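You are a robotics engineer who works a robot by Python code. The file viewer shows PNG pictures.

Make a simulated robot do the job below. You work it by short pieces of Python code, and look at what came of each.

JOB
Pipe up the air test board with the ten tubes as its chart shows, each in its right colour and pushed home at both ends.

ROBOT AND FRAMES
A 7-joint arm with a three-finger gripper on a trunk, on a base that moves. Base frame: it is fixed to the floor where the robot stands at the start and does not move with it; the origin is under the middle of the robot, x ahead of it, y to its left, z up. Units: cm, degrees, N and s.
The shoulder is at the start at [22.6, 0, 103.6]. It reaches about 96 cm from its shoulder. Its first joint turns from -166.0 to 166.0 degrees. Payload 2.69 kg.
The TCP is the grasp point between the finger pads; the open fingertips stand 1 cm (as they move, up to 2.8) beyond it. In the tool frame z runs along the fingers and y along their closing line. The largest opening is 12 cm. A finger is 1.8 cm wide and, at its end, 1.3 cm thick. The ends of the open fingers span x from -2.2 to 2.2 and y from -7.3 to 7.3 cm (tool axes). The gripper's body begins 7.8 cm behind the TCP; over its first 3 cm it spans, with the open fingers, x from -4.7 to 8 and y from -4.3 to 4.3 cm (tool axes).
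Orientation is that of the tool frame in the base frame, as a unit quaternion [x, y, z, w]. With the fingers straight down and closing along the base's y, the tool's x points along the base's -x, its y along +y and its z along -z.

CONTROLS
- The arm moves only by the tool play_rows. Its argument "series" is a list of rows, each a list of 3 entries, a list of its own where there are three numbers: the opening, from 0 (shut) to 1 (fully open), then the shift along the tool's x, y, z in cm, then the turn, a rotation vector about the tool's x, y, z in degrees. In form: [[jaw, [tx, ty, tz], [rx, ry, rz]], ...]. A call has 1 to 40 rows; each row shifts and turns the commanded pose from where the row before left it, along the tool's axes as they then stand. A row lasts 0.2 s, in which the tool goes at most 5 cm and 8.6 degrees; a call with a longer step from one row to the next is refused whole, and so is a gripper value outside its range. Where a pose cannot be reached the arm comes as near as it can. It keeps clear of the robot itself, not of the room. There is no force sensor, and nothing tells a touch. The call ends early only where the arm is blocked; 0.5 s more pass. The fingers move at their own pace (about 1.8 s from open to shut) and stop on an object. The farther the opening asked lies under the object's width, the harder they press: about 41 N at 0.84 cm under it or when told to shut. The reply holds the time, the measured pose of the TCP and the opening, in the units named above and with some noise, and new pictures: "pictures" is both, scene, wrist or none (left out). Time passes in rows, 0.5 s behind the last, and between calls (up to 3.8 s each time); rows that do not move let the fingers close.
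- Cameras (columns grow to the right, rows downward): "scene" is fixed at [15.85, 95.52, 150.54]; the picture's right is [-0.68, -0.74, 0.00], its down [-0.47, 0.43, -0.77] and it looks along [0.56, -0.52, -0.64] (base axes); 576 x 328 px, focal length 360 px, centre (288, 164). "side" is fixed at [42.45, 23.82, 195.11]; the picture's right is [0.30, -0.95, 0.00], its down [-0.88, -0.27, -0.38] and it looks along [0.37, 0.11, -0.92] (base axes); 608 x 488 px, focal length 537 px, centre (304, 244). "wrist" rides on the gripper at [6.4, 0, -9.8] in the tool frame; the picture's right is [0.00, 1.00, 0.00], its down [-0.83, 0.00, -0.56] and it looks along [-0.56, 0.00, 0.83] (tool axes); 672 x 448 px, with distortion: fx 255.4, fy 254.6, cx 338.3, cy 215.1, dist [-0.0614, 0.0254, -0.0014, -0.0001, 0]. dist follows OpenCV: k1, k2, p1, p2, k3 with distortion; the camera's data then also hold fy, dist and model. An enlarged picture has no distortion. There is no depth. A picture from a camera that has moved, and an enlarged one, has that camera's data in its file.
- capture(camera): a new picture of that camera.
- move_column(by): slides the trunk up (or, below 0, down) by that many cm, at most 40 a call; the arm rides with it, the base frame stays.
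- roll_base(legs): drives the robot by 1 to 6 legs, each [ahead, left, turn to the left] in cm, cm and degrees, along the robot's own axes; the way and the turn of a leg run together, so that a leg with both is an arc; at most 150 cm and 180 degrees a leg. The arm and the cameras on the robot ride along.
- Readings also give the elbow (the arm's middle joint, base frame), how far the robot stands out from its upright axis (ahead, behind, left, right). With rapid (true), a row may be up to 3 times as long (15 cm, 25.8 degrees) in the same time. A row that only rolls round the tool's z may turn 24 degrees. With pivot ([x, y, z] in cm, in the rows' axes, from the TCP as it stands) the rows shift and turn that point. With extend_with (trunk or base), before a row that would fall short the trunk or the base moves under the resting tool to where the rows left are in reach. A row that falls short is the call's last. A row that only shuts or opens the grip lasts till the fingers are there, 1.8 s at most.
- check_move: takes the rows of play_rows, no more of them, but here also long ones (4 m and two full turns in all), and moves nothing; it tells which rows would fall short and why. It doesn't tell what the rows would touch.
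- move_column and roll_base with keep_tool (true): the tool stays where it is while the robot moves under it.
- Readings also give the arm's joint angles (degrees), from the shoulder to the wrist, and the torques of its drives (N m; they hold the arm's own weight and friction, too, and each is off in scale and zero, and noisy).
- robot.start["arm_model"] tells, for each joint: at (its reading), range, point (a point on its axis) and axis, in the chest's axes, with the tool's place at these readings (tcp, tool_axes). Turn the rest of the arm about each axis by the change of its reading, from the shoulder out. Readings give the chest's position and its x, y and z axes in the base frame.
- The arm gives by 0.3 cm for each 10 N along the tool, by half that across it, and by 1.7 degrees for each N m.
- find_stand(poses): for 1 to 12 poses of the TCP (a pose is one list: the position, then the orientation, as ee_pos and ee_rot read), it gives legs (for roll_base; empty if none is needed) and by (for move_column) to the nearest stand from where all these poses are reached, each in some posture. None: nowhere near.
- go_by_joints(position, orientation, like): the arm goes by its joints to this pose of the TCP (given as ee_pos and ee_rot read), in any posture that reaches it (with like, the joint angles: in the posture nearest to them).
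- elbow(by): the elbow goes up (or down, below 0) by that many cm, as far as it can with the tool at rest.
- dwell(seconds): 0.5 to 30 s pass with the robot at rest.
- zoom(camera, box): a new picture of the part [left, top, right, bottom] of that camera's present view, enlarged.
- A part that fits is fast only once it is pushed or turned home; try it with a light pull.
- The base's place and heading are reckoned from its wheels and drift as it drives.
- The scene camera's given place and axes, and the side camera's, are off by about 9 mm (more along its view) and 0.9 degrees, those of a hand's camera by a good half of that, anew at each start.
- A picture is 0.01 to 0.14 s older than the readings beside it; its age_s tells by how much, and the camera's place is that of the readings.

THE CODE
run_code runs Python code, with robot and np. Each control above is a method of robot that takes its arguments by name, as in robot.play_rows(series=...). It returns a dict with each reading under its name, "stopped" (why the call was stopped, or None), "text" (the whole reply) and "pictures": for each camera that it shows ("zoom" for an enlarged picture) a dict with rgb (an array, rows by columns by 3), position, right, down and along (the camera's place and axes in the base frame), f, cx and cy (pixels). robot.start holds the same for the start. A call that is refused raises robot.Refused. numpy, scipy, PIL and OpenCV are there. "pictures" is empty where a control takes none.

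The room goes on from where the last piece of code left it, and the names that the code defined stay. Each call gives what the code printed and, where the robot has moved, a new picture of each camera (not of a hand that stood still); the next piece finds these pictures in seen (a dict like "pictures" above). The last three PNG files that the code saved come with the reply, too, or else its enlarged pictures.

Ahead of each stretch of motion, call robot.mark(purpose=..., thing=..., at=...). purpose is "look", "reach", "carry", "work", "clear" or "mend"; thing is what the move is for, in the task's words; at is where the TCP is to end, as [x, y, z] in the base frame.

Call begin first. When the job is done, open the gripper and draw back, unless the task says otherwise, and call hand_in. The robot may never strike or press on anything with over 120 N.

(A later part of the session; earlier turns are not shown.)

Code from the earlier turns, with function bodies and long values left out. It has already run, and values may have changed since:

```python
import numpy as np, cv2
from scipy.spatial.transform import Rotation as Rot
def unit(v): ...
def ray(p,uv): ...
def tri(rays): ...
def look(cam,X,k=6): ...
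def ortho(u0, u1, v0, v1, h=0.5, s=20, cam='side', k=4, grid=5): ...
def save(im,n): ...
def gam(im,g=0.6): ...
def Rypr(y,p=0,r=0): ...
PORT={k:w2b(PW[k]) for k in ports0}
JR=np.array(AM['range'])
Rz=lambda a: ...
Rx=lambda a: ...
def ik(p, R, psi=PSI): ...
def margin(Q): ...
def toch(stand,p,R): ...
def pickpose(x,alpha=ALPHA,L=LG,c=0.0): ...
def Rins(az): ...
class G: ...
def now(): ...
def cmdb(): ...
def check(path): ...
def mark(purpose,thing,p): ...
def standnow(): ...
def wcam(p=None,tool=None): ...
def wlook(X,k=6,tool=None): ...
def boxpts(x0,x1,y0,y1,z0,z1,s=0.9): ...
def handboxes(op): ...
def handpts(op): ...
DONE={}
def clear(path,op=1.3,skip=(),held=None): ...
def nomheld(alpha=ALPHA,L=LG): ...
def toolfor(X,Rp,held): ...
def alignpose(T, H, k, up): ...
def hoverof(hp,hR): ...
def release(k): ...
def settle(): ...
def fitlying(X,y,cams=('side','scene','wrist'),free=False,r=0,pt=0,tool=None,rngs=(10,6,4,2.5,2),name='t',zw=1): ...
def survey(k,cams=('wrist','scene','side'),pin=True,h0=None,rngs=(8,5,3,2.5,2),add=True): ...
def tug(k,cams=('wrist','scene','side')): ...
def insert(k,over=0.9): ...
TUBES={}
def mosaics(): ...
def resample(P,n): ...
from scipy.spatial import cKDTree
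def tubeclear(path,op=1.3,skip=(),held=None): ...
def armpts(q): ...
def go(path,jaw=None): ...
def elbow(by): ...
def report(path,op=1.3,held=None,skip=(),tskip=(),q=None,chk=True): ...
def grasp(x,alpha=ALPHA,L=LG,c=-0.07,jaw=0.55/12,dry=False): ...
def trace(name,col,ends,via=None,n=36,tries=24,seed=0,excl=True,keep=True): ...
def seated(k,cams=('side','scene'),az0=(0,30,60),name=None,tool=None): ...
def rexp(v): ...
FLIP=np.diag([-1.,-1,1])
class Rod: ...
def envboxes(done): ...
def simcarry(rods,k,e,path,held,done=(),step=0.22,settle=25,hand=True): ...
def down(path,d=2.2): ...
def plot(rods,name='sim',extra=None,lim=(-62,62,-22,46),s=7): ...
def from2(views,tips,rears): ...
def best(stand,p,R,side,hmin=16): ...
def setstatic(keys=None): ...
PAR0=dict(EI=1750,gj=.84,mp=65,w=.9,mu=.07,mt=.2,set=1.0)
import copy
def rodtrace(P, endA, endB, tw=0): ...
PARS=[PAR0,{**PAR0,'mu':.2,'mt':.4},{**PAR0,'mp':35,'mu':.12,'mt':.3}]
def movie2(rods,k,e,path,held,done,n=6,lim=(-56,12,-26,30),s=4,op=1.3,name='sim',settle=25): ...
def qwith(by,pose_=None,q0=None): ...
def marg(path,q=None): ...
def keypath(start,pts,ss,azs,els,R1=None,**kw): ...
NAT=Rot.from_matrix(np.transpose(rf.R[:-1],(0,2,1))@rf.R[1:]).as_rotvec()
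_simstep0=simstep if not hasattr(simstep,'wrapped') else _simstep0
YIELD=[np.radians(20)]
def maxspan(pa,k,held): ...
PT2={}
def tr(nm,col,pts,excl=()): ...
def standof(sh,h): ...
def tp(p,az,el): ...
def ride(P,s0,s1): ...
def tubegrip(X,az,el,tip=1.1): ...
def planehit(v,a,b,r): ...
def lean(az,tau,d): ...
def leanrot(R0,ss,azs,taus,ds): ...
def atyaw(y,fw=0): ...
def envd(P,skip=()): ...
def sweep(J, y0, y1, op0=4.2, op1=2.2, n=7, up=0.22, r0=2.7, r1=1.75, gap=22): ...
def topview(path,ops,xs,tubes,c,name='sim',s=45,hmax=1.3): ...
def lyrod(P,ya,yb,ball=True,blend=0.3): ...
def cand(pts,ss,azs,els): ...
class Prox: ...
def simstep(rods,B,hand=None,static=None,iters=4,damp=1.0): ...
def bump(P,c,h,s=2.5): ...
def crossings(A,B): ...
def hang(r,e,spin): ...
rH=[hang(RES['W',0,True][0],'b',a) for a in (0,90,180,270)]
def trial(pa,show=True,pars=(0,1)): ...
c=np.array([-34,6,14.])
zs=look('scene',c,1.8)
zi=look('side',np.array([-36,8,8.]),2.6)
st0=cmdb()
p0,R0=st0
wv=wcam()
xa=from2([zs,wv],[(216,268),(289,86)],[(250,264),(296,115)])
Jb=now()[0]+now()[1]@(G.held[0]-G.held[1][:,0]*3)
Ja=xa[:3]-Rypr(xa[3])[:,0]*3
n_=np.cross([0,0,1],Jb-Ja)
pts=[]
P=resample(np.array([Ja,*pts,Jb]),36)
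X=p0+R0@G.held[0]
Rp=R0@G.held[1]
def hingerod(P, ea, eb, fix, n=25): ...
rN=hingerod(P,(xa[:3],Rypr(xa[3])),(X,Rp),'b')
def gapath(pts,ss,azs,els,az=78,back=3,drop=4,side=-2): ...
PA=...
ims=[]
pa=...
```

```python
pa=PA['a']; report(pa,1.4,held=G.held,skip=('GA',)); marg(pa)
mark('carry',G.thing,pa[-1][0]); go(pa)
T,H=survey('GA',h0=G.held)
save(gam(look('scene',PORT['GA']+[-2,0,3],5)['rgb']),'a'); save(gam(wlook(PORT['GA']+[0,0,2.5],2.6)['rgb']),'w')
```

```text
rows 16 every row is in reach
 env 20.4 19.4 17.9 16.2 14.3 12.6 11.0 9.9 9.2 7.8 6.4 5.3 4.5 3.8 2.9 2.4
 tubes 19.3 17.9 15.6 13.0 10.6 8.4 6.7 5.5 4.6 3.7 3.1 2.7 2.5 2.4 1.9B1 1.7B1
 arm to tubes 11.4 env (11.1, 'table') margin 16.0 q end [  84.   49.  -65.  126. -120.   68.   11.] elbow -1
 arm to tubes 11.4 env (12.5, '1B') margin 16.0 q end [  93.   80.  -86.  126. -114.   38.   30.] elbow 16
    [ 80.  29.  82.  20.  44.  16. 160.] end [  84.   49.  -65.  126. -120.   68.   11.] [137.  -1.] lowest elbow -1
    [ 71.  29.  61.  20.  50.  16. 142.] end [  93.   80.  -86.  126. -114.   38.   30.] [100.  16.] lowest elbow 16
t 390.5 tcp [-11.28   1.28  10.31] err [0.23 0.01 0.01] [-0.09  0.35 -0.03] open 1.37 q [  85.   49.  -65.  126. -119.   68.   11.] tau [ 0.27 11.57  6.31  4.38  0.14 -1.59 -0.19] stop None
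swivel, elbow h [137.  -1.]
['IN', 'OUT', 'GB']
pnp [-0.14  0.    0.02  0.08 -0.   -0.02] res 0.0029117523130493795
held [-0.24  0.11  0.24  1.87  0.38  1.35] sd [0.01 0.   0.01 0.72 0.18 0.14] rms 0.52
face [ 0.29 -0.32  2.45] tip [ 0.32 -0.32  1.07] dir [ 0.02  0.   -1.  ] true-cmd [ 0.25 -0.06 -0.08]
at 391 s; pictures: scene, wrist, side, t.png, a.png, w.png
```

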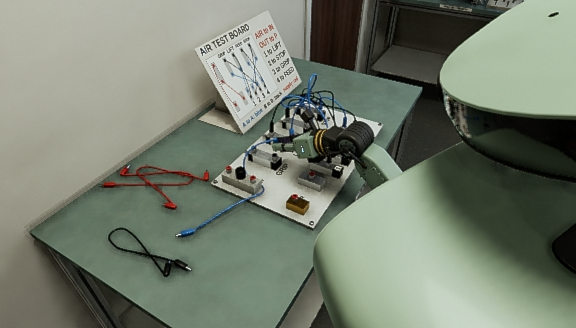

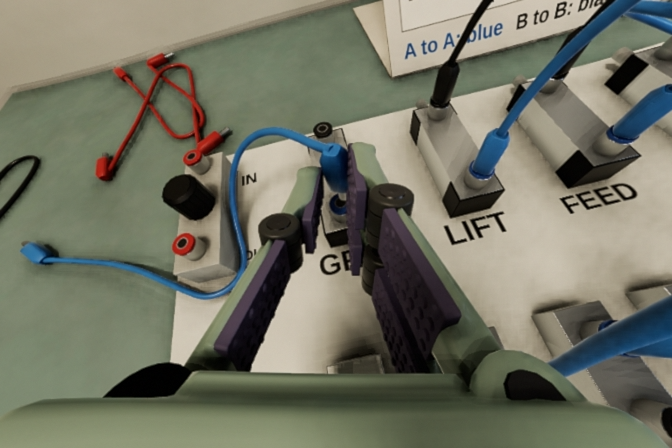

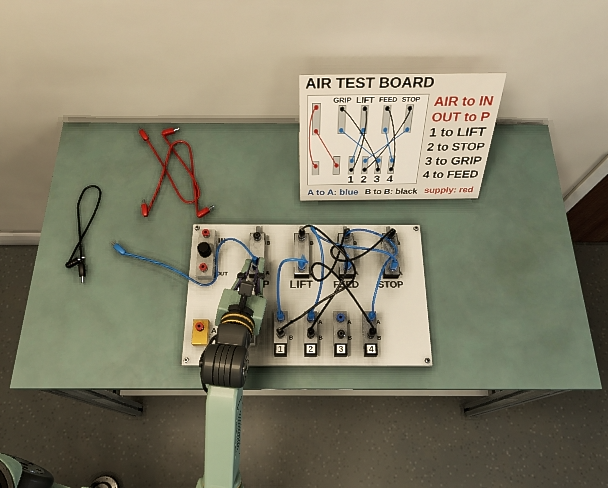

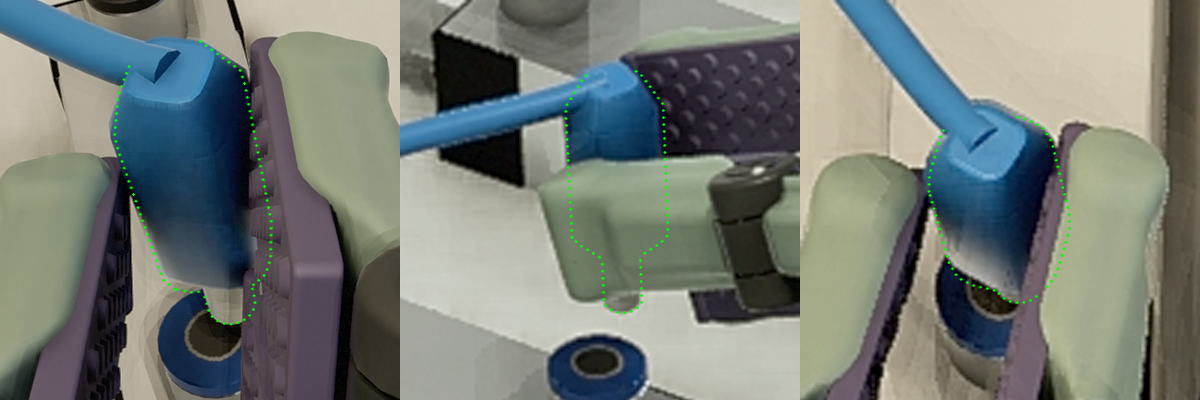

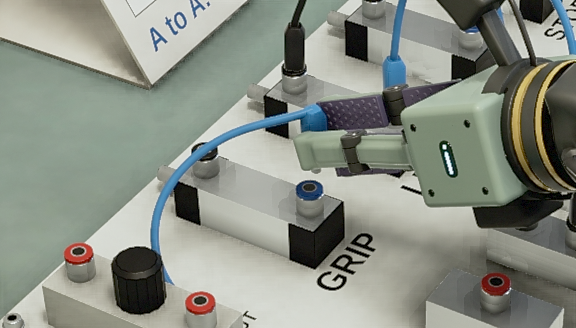

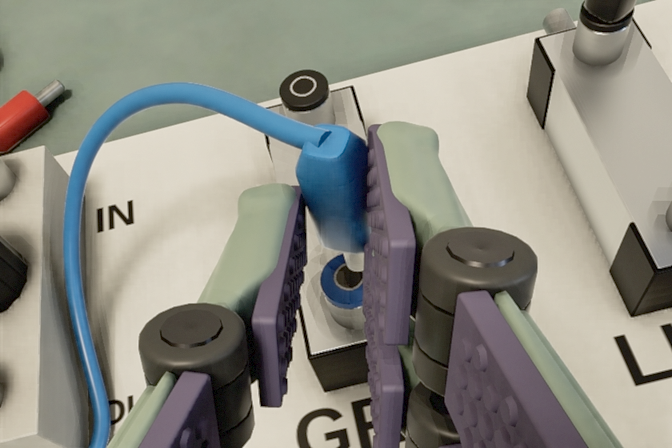

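```python
al=alignpose(T,H,'GA',0); print(H[0],H[1][:,0],clear([al,(al[0]-[0,0,.15],al[1])],1.37),tubeclear([al],2.7))
Hp=handpts(1.37)@al[1].T+al[0]-PORT['GA']; m=Hp[:,2]<0.05; print('nearest radius below the port top',np.linalg.norm(Hp[m,:2],axis=1).min().round(2), 'lowest',Hp[:,2].min().round(2))
for b in handboxes(1.37)[:3]:
    Q=boxpts(*b,s=.05)@al[1].T+al[0]-PORT['GA']; m=np.linalg.norm(Q[:,:2],axis=1)<0.82; print(Q[m,2].min().round(2) if m.any() else None, np.linalg.norm(Q[Q[:,2]<0,:2],axis=1).min().round(2) if (Q[:,2]<0).any() else None)
print(np.round(armpts(np.array(G.last['joint angles']))[::4],0).tolist())
```

```text
[-0.55  0.27  3.4 ] [-0.87  0.16  0.47] [(-0.02, 'GA'), (-0.02, 'GA')] [(1.7, 'B1')]
nearest radius below the port top 0.8 lowest -1.44
1.05 None
1.03 None
-0.1 0.78
[[-47.0, -40.0, 22.0], [-31.0, -44.0, 9.0], [-20.0, -48.0, -1.0], [-18.0, -37.0, 7.0], [-16.0, -27.0, 15.0]]
at 391 s; pictures: none, as the robot has not moved
```

```python
if insert('GA'):
    f=tug('GA'); print('face',f)
save(gam(look('scene',PORT['GA']+[0,0,1])['rgb']),'a'); save(gam(wlook(PORT['GA']+[0,0,1],4)['rgb']),'w')
```

```text
stage1 face 0.6 F [2.07 2.68 8.17]
stage2 face 0.13 F [ 4.07  7.81 15.09]
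pull F [-1.55 -7.6  -4.72] face by reading 0.16
['IN', 'OUT', 'GB']
pnp [-0.06  0.05  0.06  0.04  0.03 -0.04] res 0.003892198444670366
held [-0.02 -0.08 -0.09  2.15  1.81 -2.01] sd [0.01 0.01 0.01 0.72 0.35 0.23] rms 0.47
face [-0.02  0.07  0.04] tip [-0.05  0.11 -1.34] dir [-0.03  0.03 -1.  ] true-cmd [ 0.3  -0.08 -0.34]
face 0.03797665797605454
at 395 s; pictures: scene, wrist, side, t.png, a.png, w.png
```

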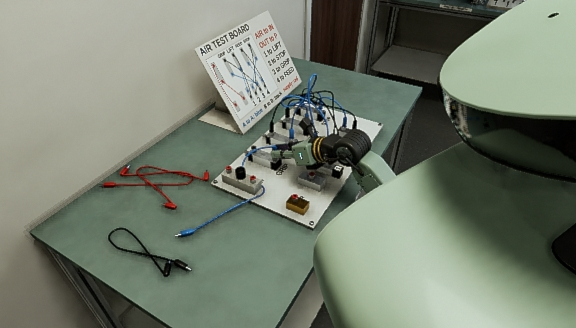

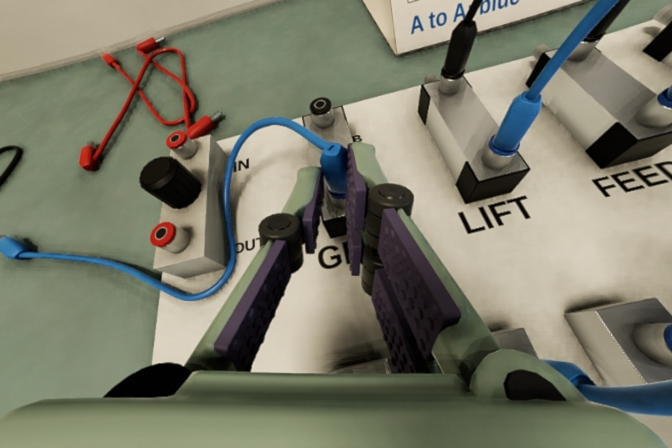

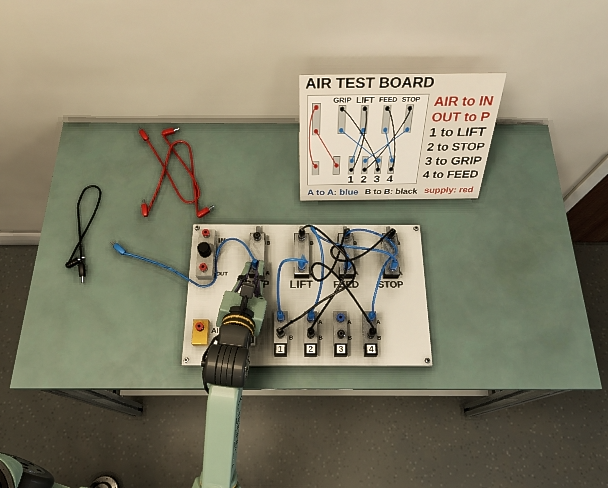

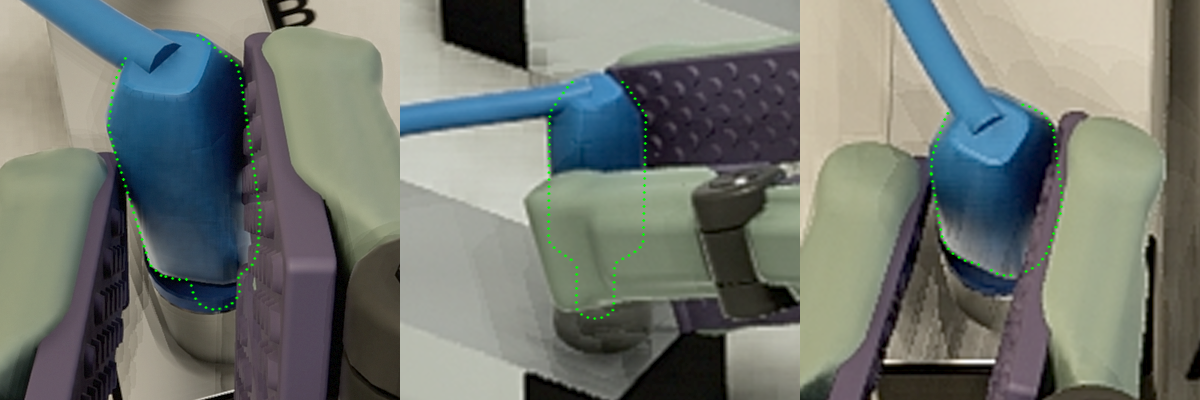

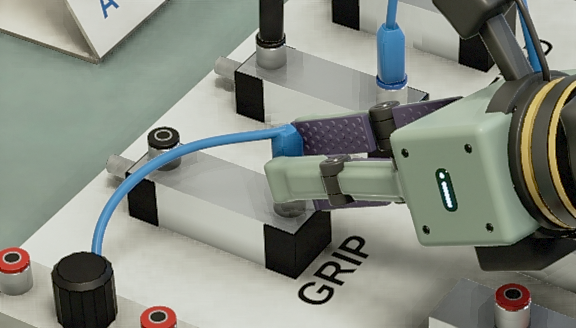

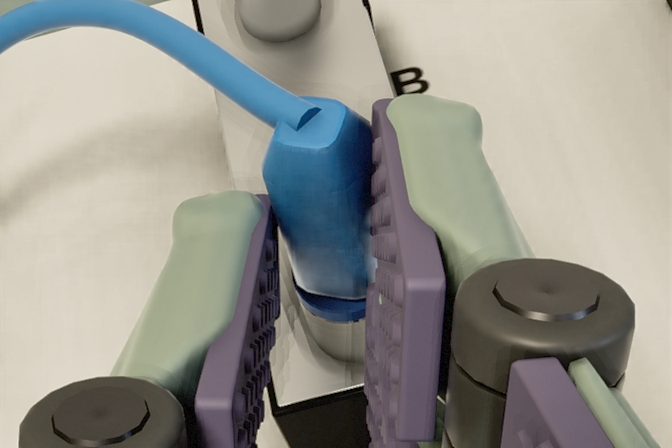

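```python
DONE['GA']='B4'
z=look('side',np.array([-43,10,.6])); G.z=z
xa=fitlying(xa[:3],xa[3],cams=('side','scene'),free=True,rngs=(20,12,6,3,2))
Ja=xa[:3]-Rypr(xa[3])[:,0]*3
for y in (100,110,120,130,140,150,160,170):
    P_=pickpose(np.r_[Ja+Rypr(y)[:,0]*3,y,0,0]); Q,ps,E=ik(*toch(standnow(),*P_),np.arange(40,130,10.)); ok=(Q[:,1]>0)&(Q[:,5]>0)
    print(y,best(standnow(),*P_,1),Q[ok][:,6].round(0),margin(Q[ok]).round(0))
print(JR.tolist()); save(ortho(-62,0,-14,30,s=16),'o1')
```

```text
plug [-43.31  10.91   0.49 140.26   4.45  -1.56] hand off [0. 0. 0.] sd [0.01 0.01 0.01 0.15 0.36 0.96] rms 0.47
100 21 [-129. -129. -130. -131. -133. -136. -139. -142. -146.] [-11.  -3.   6.  15.  22.  22.  22.  22.  20.]
110 23 [-151. -148. -147. -147. -148. -149. -151. -154. -157.] [-10.  -2.   6.  15.  24.  23.  21.  18.  15.]
120 9 [-177. -169. -165. -163. -163. -163. -164. -166. -169.] [-10.  -2.   7.   9.   9.   9.   8.   6.   3.]
130 0 [ 157.  169.  176.  180. -178. -178. -178. -179.  180.] [-9. -1. -4. -8. -6. -6. -6. -7. -8.]
140 10 [136. 149. 158. 163. 166. 168. 169. 169. 168.] [-8. -1.  7.  9.  6.  4.  3.  3.  4.]
150 20 [120. 132. 141. 148. 152. 155. 156. 157. 157.] [-7.  0.  8. 16. 20. 17. 16. 15. 15.]
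160 27 [107. 118. 127. 134. 139. 142. 144. 146. 146.] [-6.  1.  8. 16. 24. 30. 28. 26. 22.]
170 27 [ 97. 107. 115. 121. 126. 130. 133. 135. 136.] [-5.  2.  9. 17. 25. 32. 35. 27. 19.]
[[-164.0, 164.0], [-66.0, 124.0], [-147.0, 147.0], [2.0, 147.0], [-164.0, 164.0], [-115.0, 115.0], [-172.0, 172.0]]
at 395 s; pictures: t.png, o1.png
```

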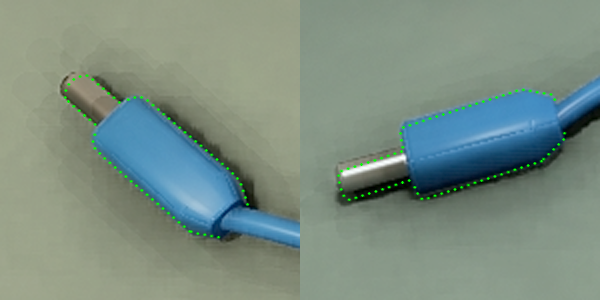

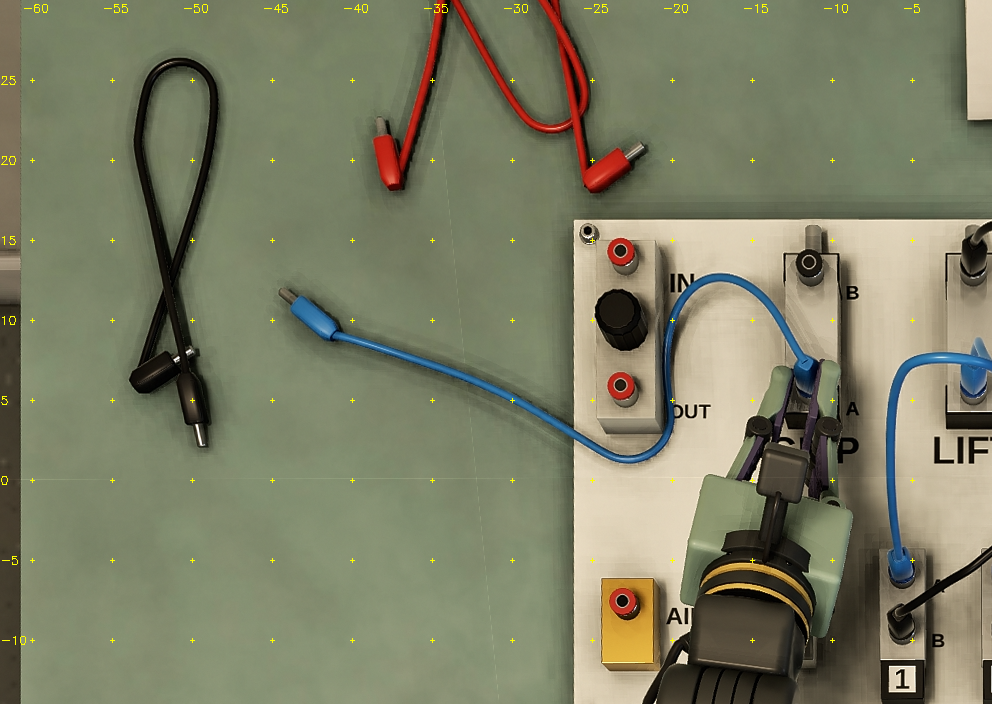

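```python
xa=np.r_[xa[:2],0.62,xa[3],0,0]
hp,hR=pickpose(np.r_[xa[:3],143,0,0]); hov=(hoverof(hp,hR),hR); st0=cmdb(); p0,R0=st0
pa=keypath(st0,[p0-R0[:,2]*4+[0,0,1.5],(-19,-2,17),(-34,4,15),hov[0]+[1.5,-1,3],hov[0]],[.08,.45,.95],[78,40,-37],[28,75,118],R1=hR,vmax=4)
for by in (16,22,28):
    q1=qwith(by); print(by,q1.round(0)); marg(pa,q1)
report(pa,2.7,q=qwith(22),skip=('GA',))
```

```text
16 [  93.   77.  -88.  126. -116.   38.   29.]
    [68. 15. 58. 15. 49. 22. 11.] end [ 49. 101. -89. 114. -71.  60. 161.] [81. 29.] lowest elbow 14
    [68. 35. 59. 15. 49.  1.  7.] end [ 47.  84. -79. 114. -83.  76. 165.] [101.  19.] lowest elbow 14
22 [  93.   87.  -93.  126. -118.   30.   37.]
    [68.  7. 50. 15. 47. 29. 16.] end [ 48. 112. -97. 114. -61.  49. 156.] [68. 35.] lowest elbow 20
    [68. 27. 54. 15. 47.  9.  9.] end [ 49.  95. -85. 114. -76.  65. 163.] [89. 25.] lowest elbow 20
28 [  92.   97.  -98.  126. -124.   21.   49.]
    [69.  1. 43. 15. 41. 34. 25.] end [  46.  122. -104.  114.  -48.   41.  147.] [56. 40.] lowest elbow 26
    [68. 18. 50. 15. 42. 18. 12.] end [ 49. 104. -91. 114. -69.  57. 160.] [78. 30.] lowest elbow 26
rows 25 every row is in reach
 env 1.1c-11 3.0 4.6 6.0 6.7 7.1 7.1 7.2 7.3 7.5 7.3 7.3 7.6 7.8 8.1 8.8 9.7 9.3 8.4 7.5 6.4 5.4 4.4 3.2 2.6
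 tubes 1.9B1 2.8 4.1 5.3 6.5 7.9 9.4 11.0 12.3 13.5 14.6 15.6 16.5 17.3 18.1 18.6 19.2 19.8 20.6 21.4 20.8 19.9 19.5 20.0 20.2
 arm to tubes 10.8 env (11.4, '1B') margin 7.0 q end [ 48. 112. -97. 114. -61.  49. 156.] elbow 35
 arm to tubes 10.8 env (11.4, '1B') margin 9.0 q end [ 49.  95. -85. 114. -76.  65. 163.] elbow 25
at 395 s; pictures: scene, wrist, side
```

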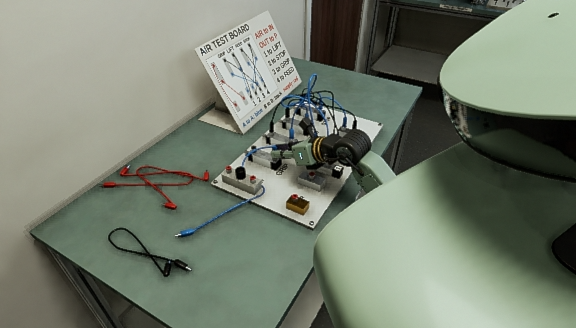

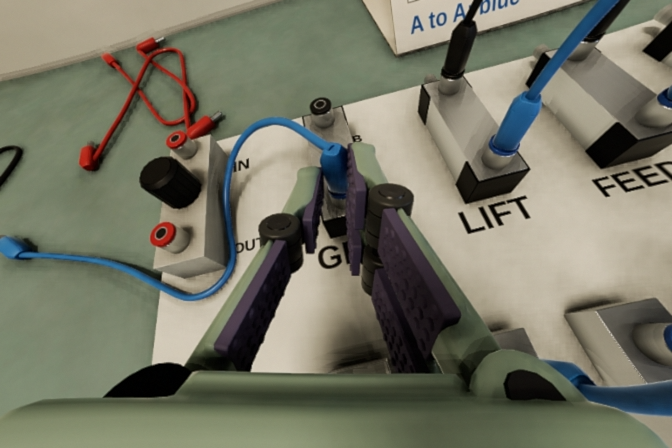

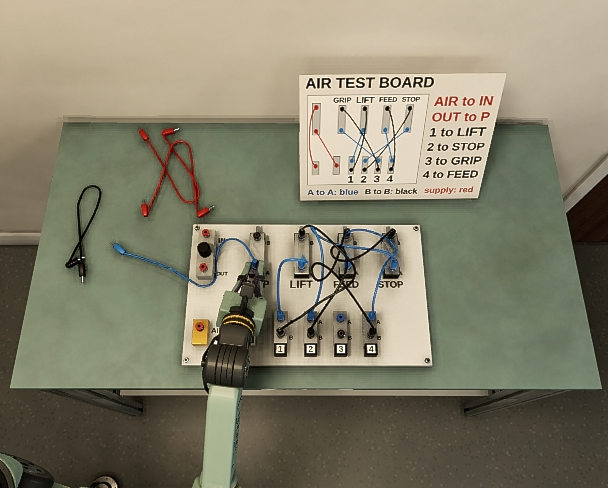

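```python
release('GA'); elbow(22)
st0=cmdb(); p0,R0=st0
pa=keypath(st0,[p0-R0[:,2]*4+[0,0,1.5],(-19,-2,17),(-34,4,15),hov[0]+[1.5,-1,3],hov[0]],[.08,.45,.95],[78,40,-37],[28,75,118],R1=hR,vmax=4)
c_=check(pa); print(c_); marg(pa)
if 'every row' in c_:
    mark('reach',G.thing,hov[0]); go(pa)
    T=settle(); xa=fitlying(xa[:3],xa[3],tool=T,free=True,cams=('scene','wrist'))
```

```text
t 398.0 tcp [-11.56   1.67   8.25] err [0.2  0.07 0.09] [ 0.07  0.26 -0.01] open 2.7 q [  93.   87.  -92.  126. -116.   30.   36.] tau [ 0.54 11.55  8.6   1.34 -0.14 -1.37 -0.3 ] stop None
swivel, elbow h [92. 20.]
every row is in reach
    [68.  7. 51. 15. 48. 29. 16.] end [ 49. 111. -96. 114. -61.  50. 156.] [69. 34.] lowest elbow 20
    [68. 27. 55. 15. 48.  9.  9.] end [ 49.  94. -85. 114. -76.  66. 163.] [89. 25.] lowest elbow 20
t 403.4 tcp [-40.84   9.25   6.41] err [0.13 0.11 0.26] [ 0.03  0.2  -0.12] open 2.7 q [ 49. 101. -89. 113. -70.  60. 161.] tau [ 0.35 13.    8.09 -0.77  0.38 -0.69 -0.19] stop None
swivel, elbow h [81. 29.]
plug [-43.31  10.89   0.68 140.37  -0.2    3.09] hand off [-0.08 -0.02 -0.04] sd [0.02 0.03 0.04 0.12 0.29 0.99] rms 0.43
at 403 s; pictures: scene, wrist, side, t.png
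```

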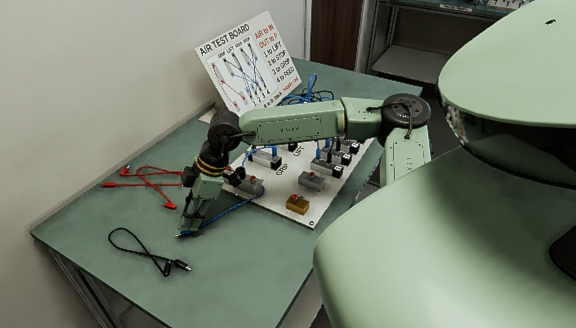

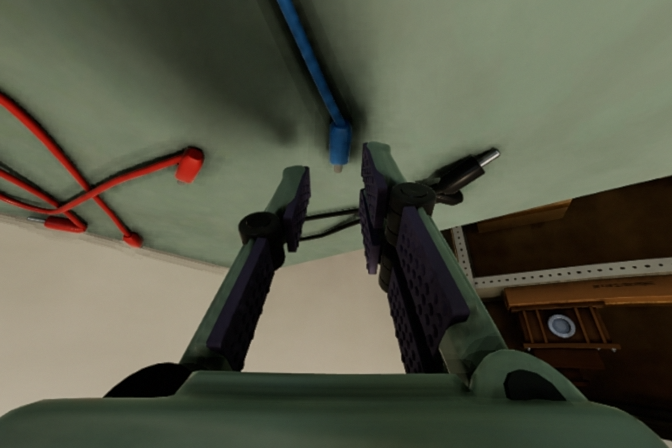

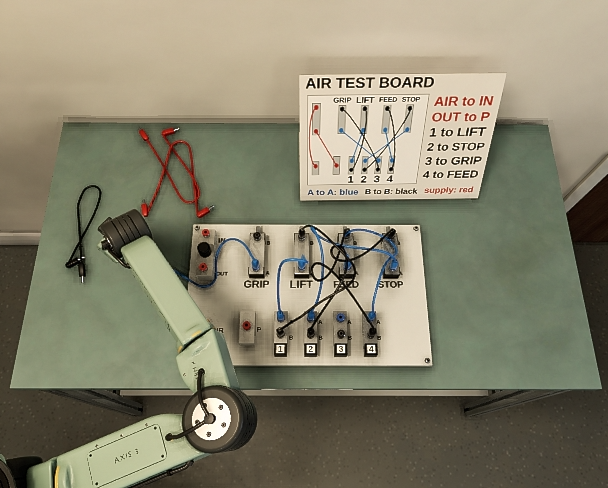

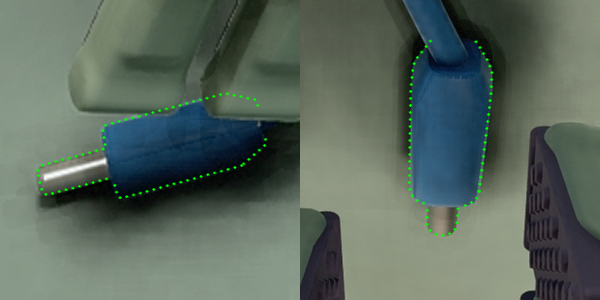

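```python
xg=np.r_[xa[:2],0.65,140.6,0,0]; G.T=(G.T[0]+[0,0,0.65-xa[2]],G.T[1])
pd=grasp(xg,dry=True); c_=check(pd); print(c_); marg(pd)
if 'every row' in c_: grasp(xg); print(seated('GA'))
```

```text
every row is in reach
    [115.  23.  54.  32.  89.  55.   7.] end [ 48. 100. -93. 115. -75.  56. 165.] [80. 28.] lowest elbow 28
    [115.  23.  54.  32.  90.  56.   7.] end [ 48. 101. -93. 115. -74.  56. 165.] [79. 28.] lowest elbow 28
t 406.1 tcp [-41.57   9.46   3.68] err [0.11 0.07 0.36] [-0.22  0.51 -0.14] open 1.36 q [ 48. 100. -92. 115. -74.  56. 165.] tau [ 1.09 12.89  7.03 -0.01 -0.02 -0.27 -0.16] stop None
GA face 0.03 az 58 rms 0.41
[[[209 198 175]
  [209 198 175]
  [209 199 175]
  ...
  [135 124 107]
  [138 128 110]
  [140 130 112]]

 [[209 198 175]
  [209 198 175]
  [209 199 175]
  ...
  [135 124 107]
  [137 127 110]
  [140 130 112]]

 [[209 199 176]
  [209 199 175]
  [209 199 175]
  ...
  [134 123 106]
  [137 127 110]
  [140 130 112]]

 ...

 [[173 175 163]
  [173 175 164]
  [174 176 165]
  ...
  [202 206 197]
  [202 206 196]
  [202 206 195]]

 [[171 173 161]
  [171 174 162]
  [173 175 163]
  ...
  [203 206 197]
  [202 206 196]
  [202 206 196]]

 [[170 171 159]
  [170 172 160]
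  [172 174 162]
  ...
  [203 206 197]
  [202 206 196]
  [202 206 196]]]
at 406 s; pictures: scene, wrist, side, g.png
```

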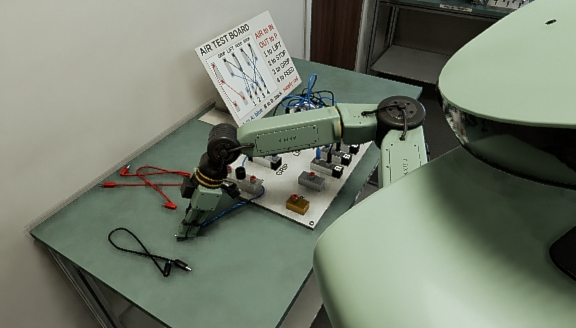

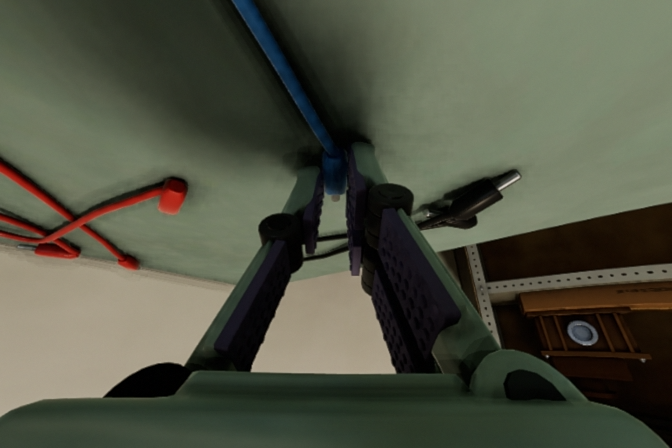

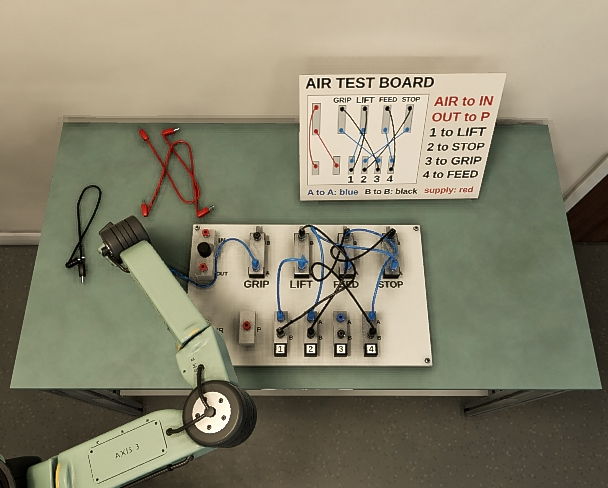

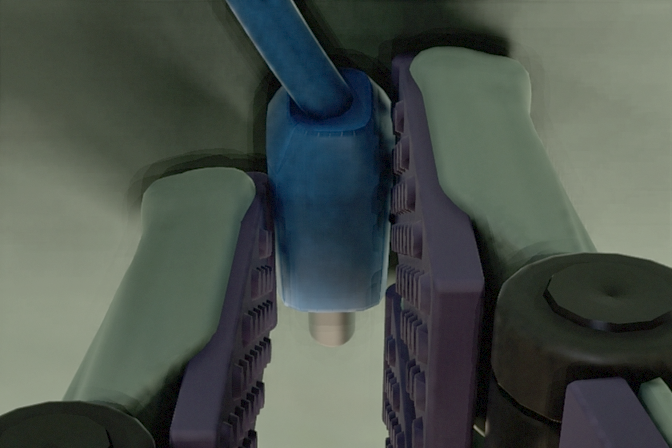

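```python
st0=cmdb(); p0,R0=st0; G.held=nomheld(); G.M=mosaics()
X=p0+R0@G.held[0]; Rp=R0@G.held[1]; Ja=X-Rp[:,0]*3; Jg=PORT['GA']+[0,0,3]
P=resample(np.array([Ja,(-34,6.7,.8),(-28,3.6,1.3),(-23.5,.9,1.45),(-20.6,1.5,1.45),(-19.8,5,2),(-19,9.3,4.3),(-16,10.5,6.8),(-13,8,8.2),Jg]),36); print(np.linalg.norm(np.diff(P,axis=0),axis=1).sum())
SAVE=dict(TUBES); P=trace('B4','B',((Ja,unit(P[1]-P[0])),(Jg,unit(P[-2]-P[-1]))),via=list(P[5:-4:3])); PT2['B4']=P; TUBES.pop('B4')
for k in ('K3','K1','B1','B3'): print(k,np.round(resample(TUBES[k],16),1).tolist())
rN=hingerod(P,(X,Rp),(PORT['GA'],Rins(78)),'ab',n=15)
plot([rN,P]+list(TUBES.values()),lim=(-46,26,-20,20),s=12)
```

```text
43.355161842955596
B4 cost [6.68] top [-11.02   4.22   8.66]
K3 [[-1.2, 11.4, 8.7], [-0.8, 10.9, 11.5], [0.2, 9.9, 14.0], [1.8, 8.4, 15.9], [3.5, 6.3, 16.8], [5.3, 3.9, 17.2], [7.2, 1.8, 17.3], [8.7, -0.7, 17.8], [8.0, -3.4, 18.3], [5.8, -5.3, 18.0], [3.3, -6.5, 17.2], [0.9, -7.9, 16.4], [-1.5, -9.3, 15.4], [-3.6, -10.3, 13.6], [-5.0, -10.5, 11.1], [-5.5, -10.2, 8.3]]
K1 [[18.4, 11.4, 8.7], [17.7, 10.5, 11.2], [16.1, 8.6, 12.6], [14.2, 6.5, 13.5], [12.1, 4.5, 14.1], [9.4, 3.8, 14.5], [6.7, 4.5, 15.3], [5.0, 4.4, 17.5], [5.8, 2.7, 19.3], [7.1, 0.9, 17.8], [6.5, -0.4, 15.3], [5.3, -2.6, 13.8], [4.3, -5.3, 13.3], [2.6, -7.6, 12.6], [1.1, -9.5, 11.0], [0.7, -10.2, 8.3]]
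B1 [[-1.2, 4.2, 8.7], [-1.7, 3.7, 11.4], [-2.8, 2.7, 14.0], [-3.0, 1.7, 16.7], [-2.1, 0.6, 19.3], [-1.0, -0.6, 21.8], [-0.3, -1.8, 24.3], [-0.9, -2.5, 27.0], [-3.5, -2.7, 27.6], [-5.1, -2.7, 25.3], [-5.4, -3.2, 22.4], [-5.6, -3.9, 19.6], [-5.7, -4.6, 16.7], [-5.7, -5.5, 13.9], [-5.6, -6.4, 11.1], [-5.5, -6.8, 8.3]]
B3 [[18.4, 4.2, 8.7], [17.4, 4.4, 11.3], [14.9, 4.9, 12.7], [12.1, 5.3, 13.1], [9.2, 5.7, 13.0], [6.3, 6.5, 12.9], [3.5, 7.4, 12.8], [1.2, 8.3, 14.1], [0.5, 7.8, 16.7], [1.5, 5.4, 17.9], [2.4, 2.7, 17.5], [2.8, -0.0, 16.5], [2.6, -2.6, 15.2], [2.0, -4.8, 13.4], [1.1, -6.3, 11.1], [0.7, -6.8, 8.3]]
model off by 3.2
at 406 s; pictures: sim.png
```

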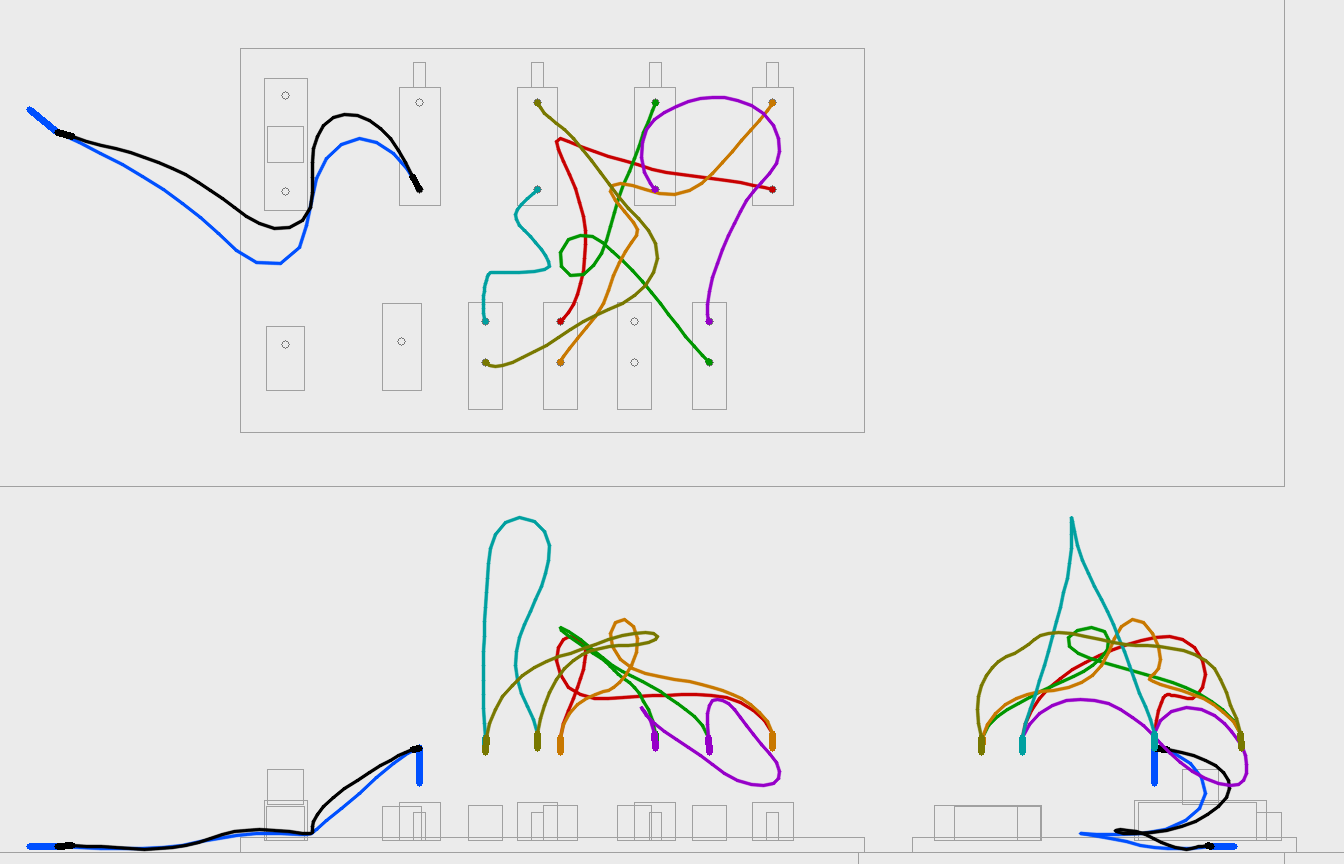

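```python
def simstep(rods,B,hand=None,static=None,iters=4,damp=1.0):
    for r in rods:
        if r.rest is None: r.rest=Rot.from_rotvec(NAT).as_matrix()
    out=_simstep0([Prox(r) if getattr(r,'heavy',True) else r for r in rods],B,hand,static,iters,damp)
    for r in rods:
        d=Rot.from_matrix(np.transpose(r.rest,(0,2,1))@np.transpose(r.R[:-1],(0,2,1))@r.R[1:]).as_rotvec(); tw=d[:,0].copy(); d[:,0]=0
        Y=np.full(len(d),YIELD[0]); b=getattr(r,'ball',False); b=(b,b) if np.isscalar(b) else b
        for i,k in zip((0,-1),b):
            if k: Y[i]=0.004; d[i,0]=tw[i]*getattr(r,'spin',1)
        m=np.linalg.norm(d,axis=1)
        if (m>Y).any(): r.rest=r.rest@Rot.from_rotvec(d*(np.maximum(m-Y,0)/(m+1e-9)*.6)[:,None]).as_matrix()
    return out
setstatic()
def to3(pts,ss,azs,els,k='3A',az=103,az0=-39.4,back=5,drop=3.5,lift=8,**kw):
    gp,gR=toolfor(PORT[k]+[0,0,2.3],Rins(az),G.held); a=Rz(az)[:,0]
    return keypath(st0,[st0[0]+[0,0,lift],*pts,gp-a*back+[0,0,drop],gp+[0,0,1],gp],ss,[az0]+azs+[az],[118]+els+[28],R1=gR,**kw)
PA={'high':to3([(-28,-4,22),(-14,-13,25),(4,-16,23)],[.04,.4,.8],[50],[75]),
    'low':to3([(-30,-4,16),(-16,-16,16),(2,-19,14)],[.04,.4,.8],[50],[75])}
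ims=[]; RES={}
for k,pa in PA.items():
    print(k); report(pa,1.4,held=G.held,skip=('3A',),chk=False); marg(pa); print(' span',maxspan(pa,'GA',G.held))
    for ball in ((True,True),(False,True)):
        rs=[copy.deepcopy(rN)]; rs[0].ball=ball
        if not ball[0]: rs[0].rest[0]=np.eye(3)
        ims.append(movie2(rs,0,'a',[st0]+down(pa),G.held,DONE,n=6,lim=(-40,16,-26,18),s=4,name=None,settle=30)); RES[k,ball]=rs[0]
save(np.vstack(ims),'sim')
```

```text
high
rows 36 
 env 0.4table 2.1 3.7 5.0 6.3 7.5 8.6 9.6 10.6 11.4 11.6 11.6 11.9 12.4 12.8 12.5 12.2 12.3 12.6 13.2 13.8 14.3 13.5 12.5 11.7 11.3 11.0 10.9 10.3 9.4 8.0 6.5 3.7 2.8 2.4 2.0
 tubes 20.8 20.8 21.1 22.1 23.3 23.4 22.7 22.0 21.4 21.0 20.5 19.8 19.2 18.6 18.0 17.4 16.7 15.1 13.6 12.1 10.7 9.4 8.2 7.3 6.8 6.9 6.4 5.9 5.8 5.8 5.5 5.2 2.8 1.1K2 1.2K2 1.4K2
 arm to tubes 16.2 env (15.5, 'knob') margin 7.0 q end [ 82.  62. -51.  79. -76.  82. -54.] elbow 7
 arm to tubes 16.0 env (15.5, 'knob') margin 7.0 q end [ 91.  82. -81.  79. -46.  63. -65.] elbow 17
    [71. 14. 55. 21. 82. 15.  7.] end [ 82.  62. -51.  79. -76.  82. -54.] [137.   7.] lowest elbow 7
    [62. 21. 55. 21. 83.  7.  7.] end [ 91.  82. -81.  79. -46.  63. -65.] [102.  17.] lowest elbow 17
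 span 31.46240389397502
low
rows 35 
 env 0.4table 2.1 3.5 4.8 5.9 6.8 7.6 8.2 8.8 9.2 9.5 9.8 9.9 9.6 8.8 7.6 6.5 5.8 5.7 6.0 6.8 7.8 7.3 7.2 6.3 5.2 4.5 4.7 4.8 4.0 4.3 3.8 2.7 2.4 2.0
 tubes 20.8 20.8 21.2 22.1 23.2 23.3 22.5 21.8 21.1 20.5 20.0 19.4 18.7 18.0 17.2 16.5 15.8 15.2 13.8 12.4 11.1 9.8 8.3 6.7 5.3 4.1 3.5 3.7 4.3 5.4 4.9 3.2 1.2K2 1.2K2 1.4K2
 arm to tubes 16.2 env (15.5, 'knob') margin 7.0 q end [ 86.  67. -60.  79. -69.  77. -56.] elbow 9
 arm to tubes 16.0 env (15.5, 'knob') margin 7.0 q end [ 92.  86. -86.  79. -40.  61. -68.] elbow 19
    [58. 16. 55. 10. 77. 20.  7.] end [ 86.  67. -60.  79. -69.  77. -56.] [127.   9.] lowest elbow 8
    [50. 22. 55. 10. 80. 13.  7.] end [ 92.  86. -86.  79. -40.  61. -68.] [96. 19.] lowest elbow 19
 span 31.463037039783554
at 406 s; pictures: sim.png
```

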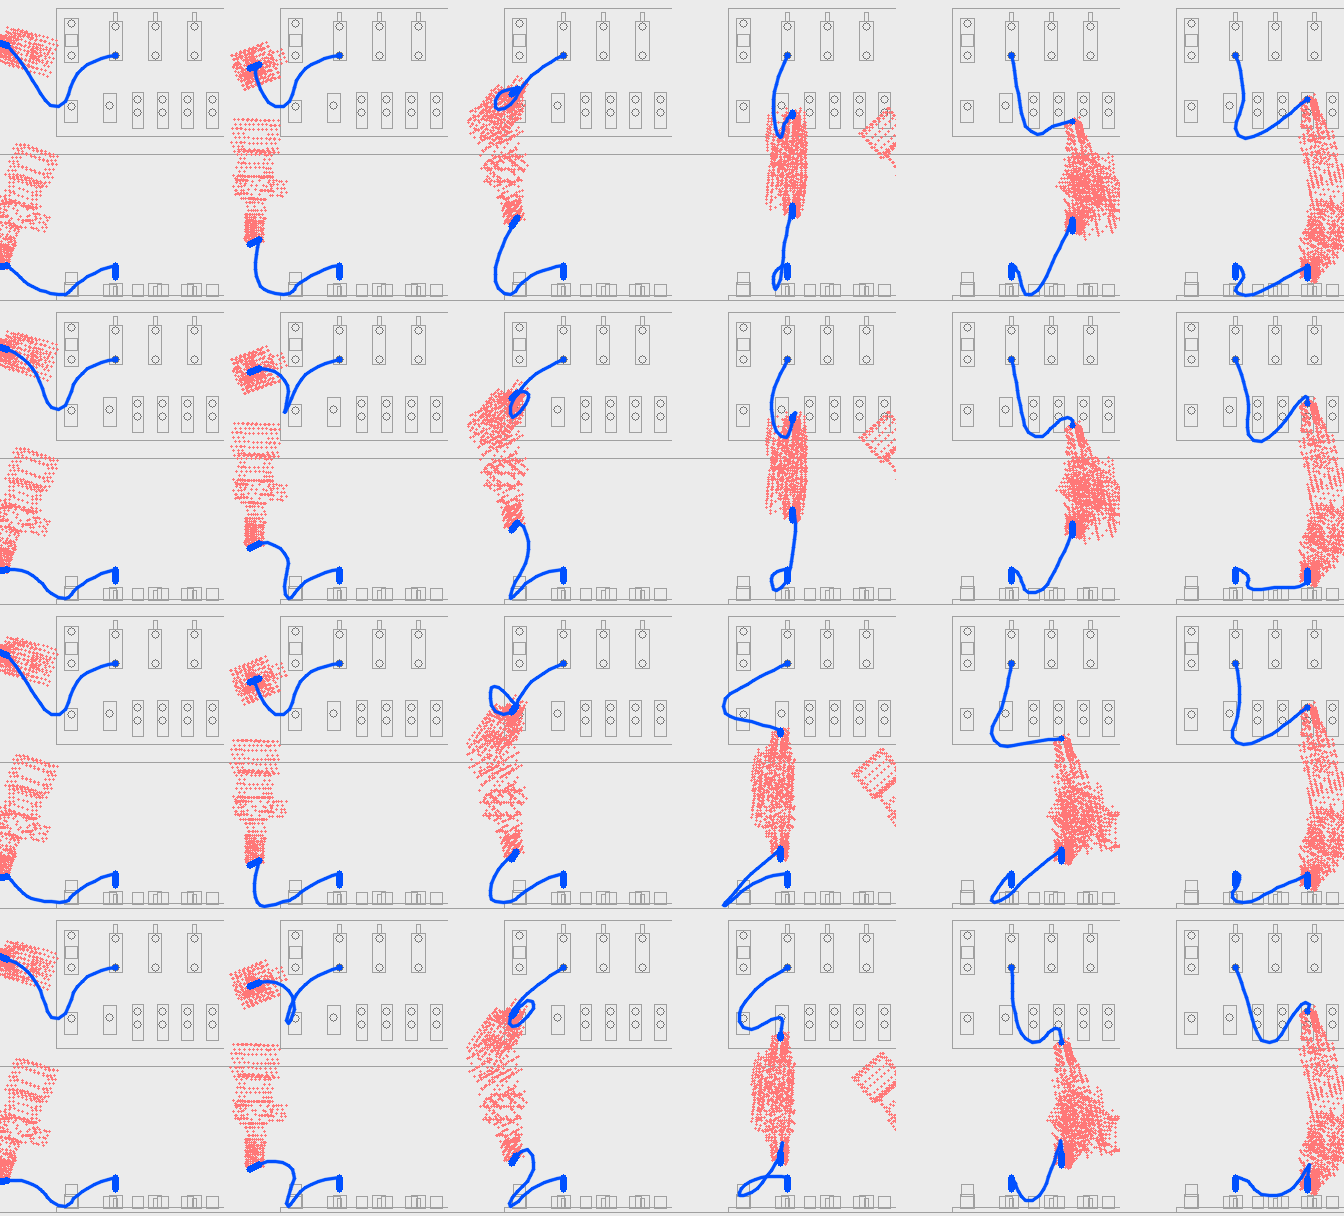

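```python
PA={'h1':to3([(-29,-2,25),(-13,-12,32),(4,-17,26)],[.03,.42,.75],[62],[62]),
    'h2':to3([(-29,0,27),(-12,-11,36),(5,-17,28)],[.03,.42,.75],[70],[60])}
ims=[]
for k,pa in PA.items():
    print(k); report(pa,1.4,held=G.held,skip=('3A',),chk=False); marg(pa); print(' span',maxspan(pa,'GA',G.held)); row=[]
    for ip in (0,1):
      Rod.par=PARS[ip]
      for ball in ((True,True),(False,True)):
        rs=[copy.deepcopy(rN)]; rs[0].ball=ball
        if not ball[0]: rs[0].rest[0]=np.eye(3)
        simcarry(rs,0,'a',[st0]+down(pa),G.held,DONE,settle=30); N=rs[0].nodes(); print('  leaves',unit(N[2]-N[1]).round(2),'P',np.linalg.norm(resample(N,200)[:,:2]-PORT['P'][:2],axis=1).min().round(1),'3B',np.linalg.norm(resample(N,200)[:,:2]-PORT['3B'][:2],axis=1).min().round(1))
        p,R=down(pa)[-1]; row.append(plot(rs,None,lim=(-24,14,-22,10),s=8,extra=[handpts(1.4)[:400]@R.T+p])[:,:304].copy())
    ims.append(np.hstack(row))
Rod.par=PAR0; save(np.vstack(ims),'sim')
```

```text
h1
rows 37 
 env 0.4table 2.2 3.4 4.8 6.1 7.4 8.6 9.8 10.9 12.0 12.4 12.6 13.0 13.6 14.1 14.8 15.5 16.2 16.7 17.4 18.2 19.2 19.0 18.4 17.8 17.2 16.6 15.9 15.1 13.5 11.3 9.0 6.9 3.8 2.8 2.4 2.0
 tubes 20.8 20.8 21.6 23.1 24.8 24.4 24.0 23.7 23.5 23.2 22.7 22.3 22.0 21.6 21.3 20.0 18.5 17.0 15.5 13.9 12.5 11.1 9.8 8.7 7.8 7.3 7.3 7.7 8.4 8.3 7.5 6.4 5.4 2.8 1.1K2 1.2K2 1.4K2
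 arm to tubes 16.2 env (15.6, 'knob') margin 7.0 q end [ 81.  60. -48.  79. -79.  85. -53.] elbow 6
 arm to tubes 16.1 env (15.6, 'knob') margin 5.0 q end [ 91.  79. -77.  79. -51.  66. -63.] elbow 16
    [75. 10. 55. 23. 83. 16.  7.] end [ 81.  60. -48.  79. -79.  85. -53.] [140.   6.] lowest elbow 6
    [66. 20. 55. 23. 81.  5.  7.] end [ 91.  79. -77.  79. -51.  66. -63.] [107.  16.] lowest elbow 16
 span 31.460353472248933
  leaves [-0.74 -0.57 -0.36] P 3.0 3B 2.7
  leaves [ 0.31  0.79 -0.53] P 6.1 3B 3.4
  leaves [-0.37 -0.18 -0.91] P 2.7 3B 2.9
  leaves [ 0.29  0.81 -0.51] P 6.1 3B 3.4
h2
rows 39 
 env 0.4table 2.1 3.4 4.7 6.0 7.2 8.5 9.6 10.8 11.9 12.7 12.8 13.1 13.7 14.2 14.8 15.6 16.4 17.5 18.6 19.9 20.8 21.2 21.8 21.4 21.1 20.6 20.0 19.2 18.3 16.6 14.4 11.9 9.4 6.6 3.7 2.7 2.4 2.0
 tubes 20.8 20.8 21.5 23.0 24.6 24.7 24.3 24.1 24.0 24.0 23.7 23.5 23.3 23.1 22.9 22.0 20.6 19.2 17.8 16.3 14.9 13.4 12.1 10.8 9.7 8.8 8.1 7.8 7.9 8.4 9.1 9.3 8.0 6.6 5.0 2.6 1.0K2 1.2K2 1.4K2
 arm to tubes 16.2 env (15.5, 'knob') margin 7.0 q end [ 79.  59. -45.  79. -81.  86. -53.] elbow 6
 arm to tubes 16.0 env (15.5, 'knob') margin 4.0 q end [ 90.  77. -75.  79. -53.  67. -61.] elbow 15
    [79. 10. 55. 29. 83. 15.  7.] end [ 79.  59. -45.  79. -81.  86. -53.] [142.   6.] lowest elbow 6
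    [70. 20. 55. 29. 81.  4.  7.] end [ 90.  77. -75.  79. -53.  67. -61.] [109.  15.] lowest elbow 15
 span 31.4634784399388
  leaves [-0.74 -0.57 -0.36] P 3.0 3B 2.7
  leaves [ 0.18  0.74 -0.64] P 6.0 3B 3.4
  leaves [-0.37 -0.18 -0.91] P 2.7 3B 2.9
  leaves [ 0.12  0.77 -0.62] P 6.0 3B 3.4
at 406 s; pictures: sim.png
```

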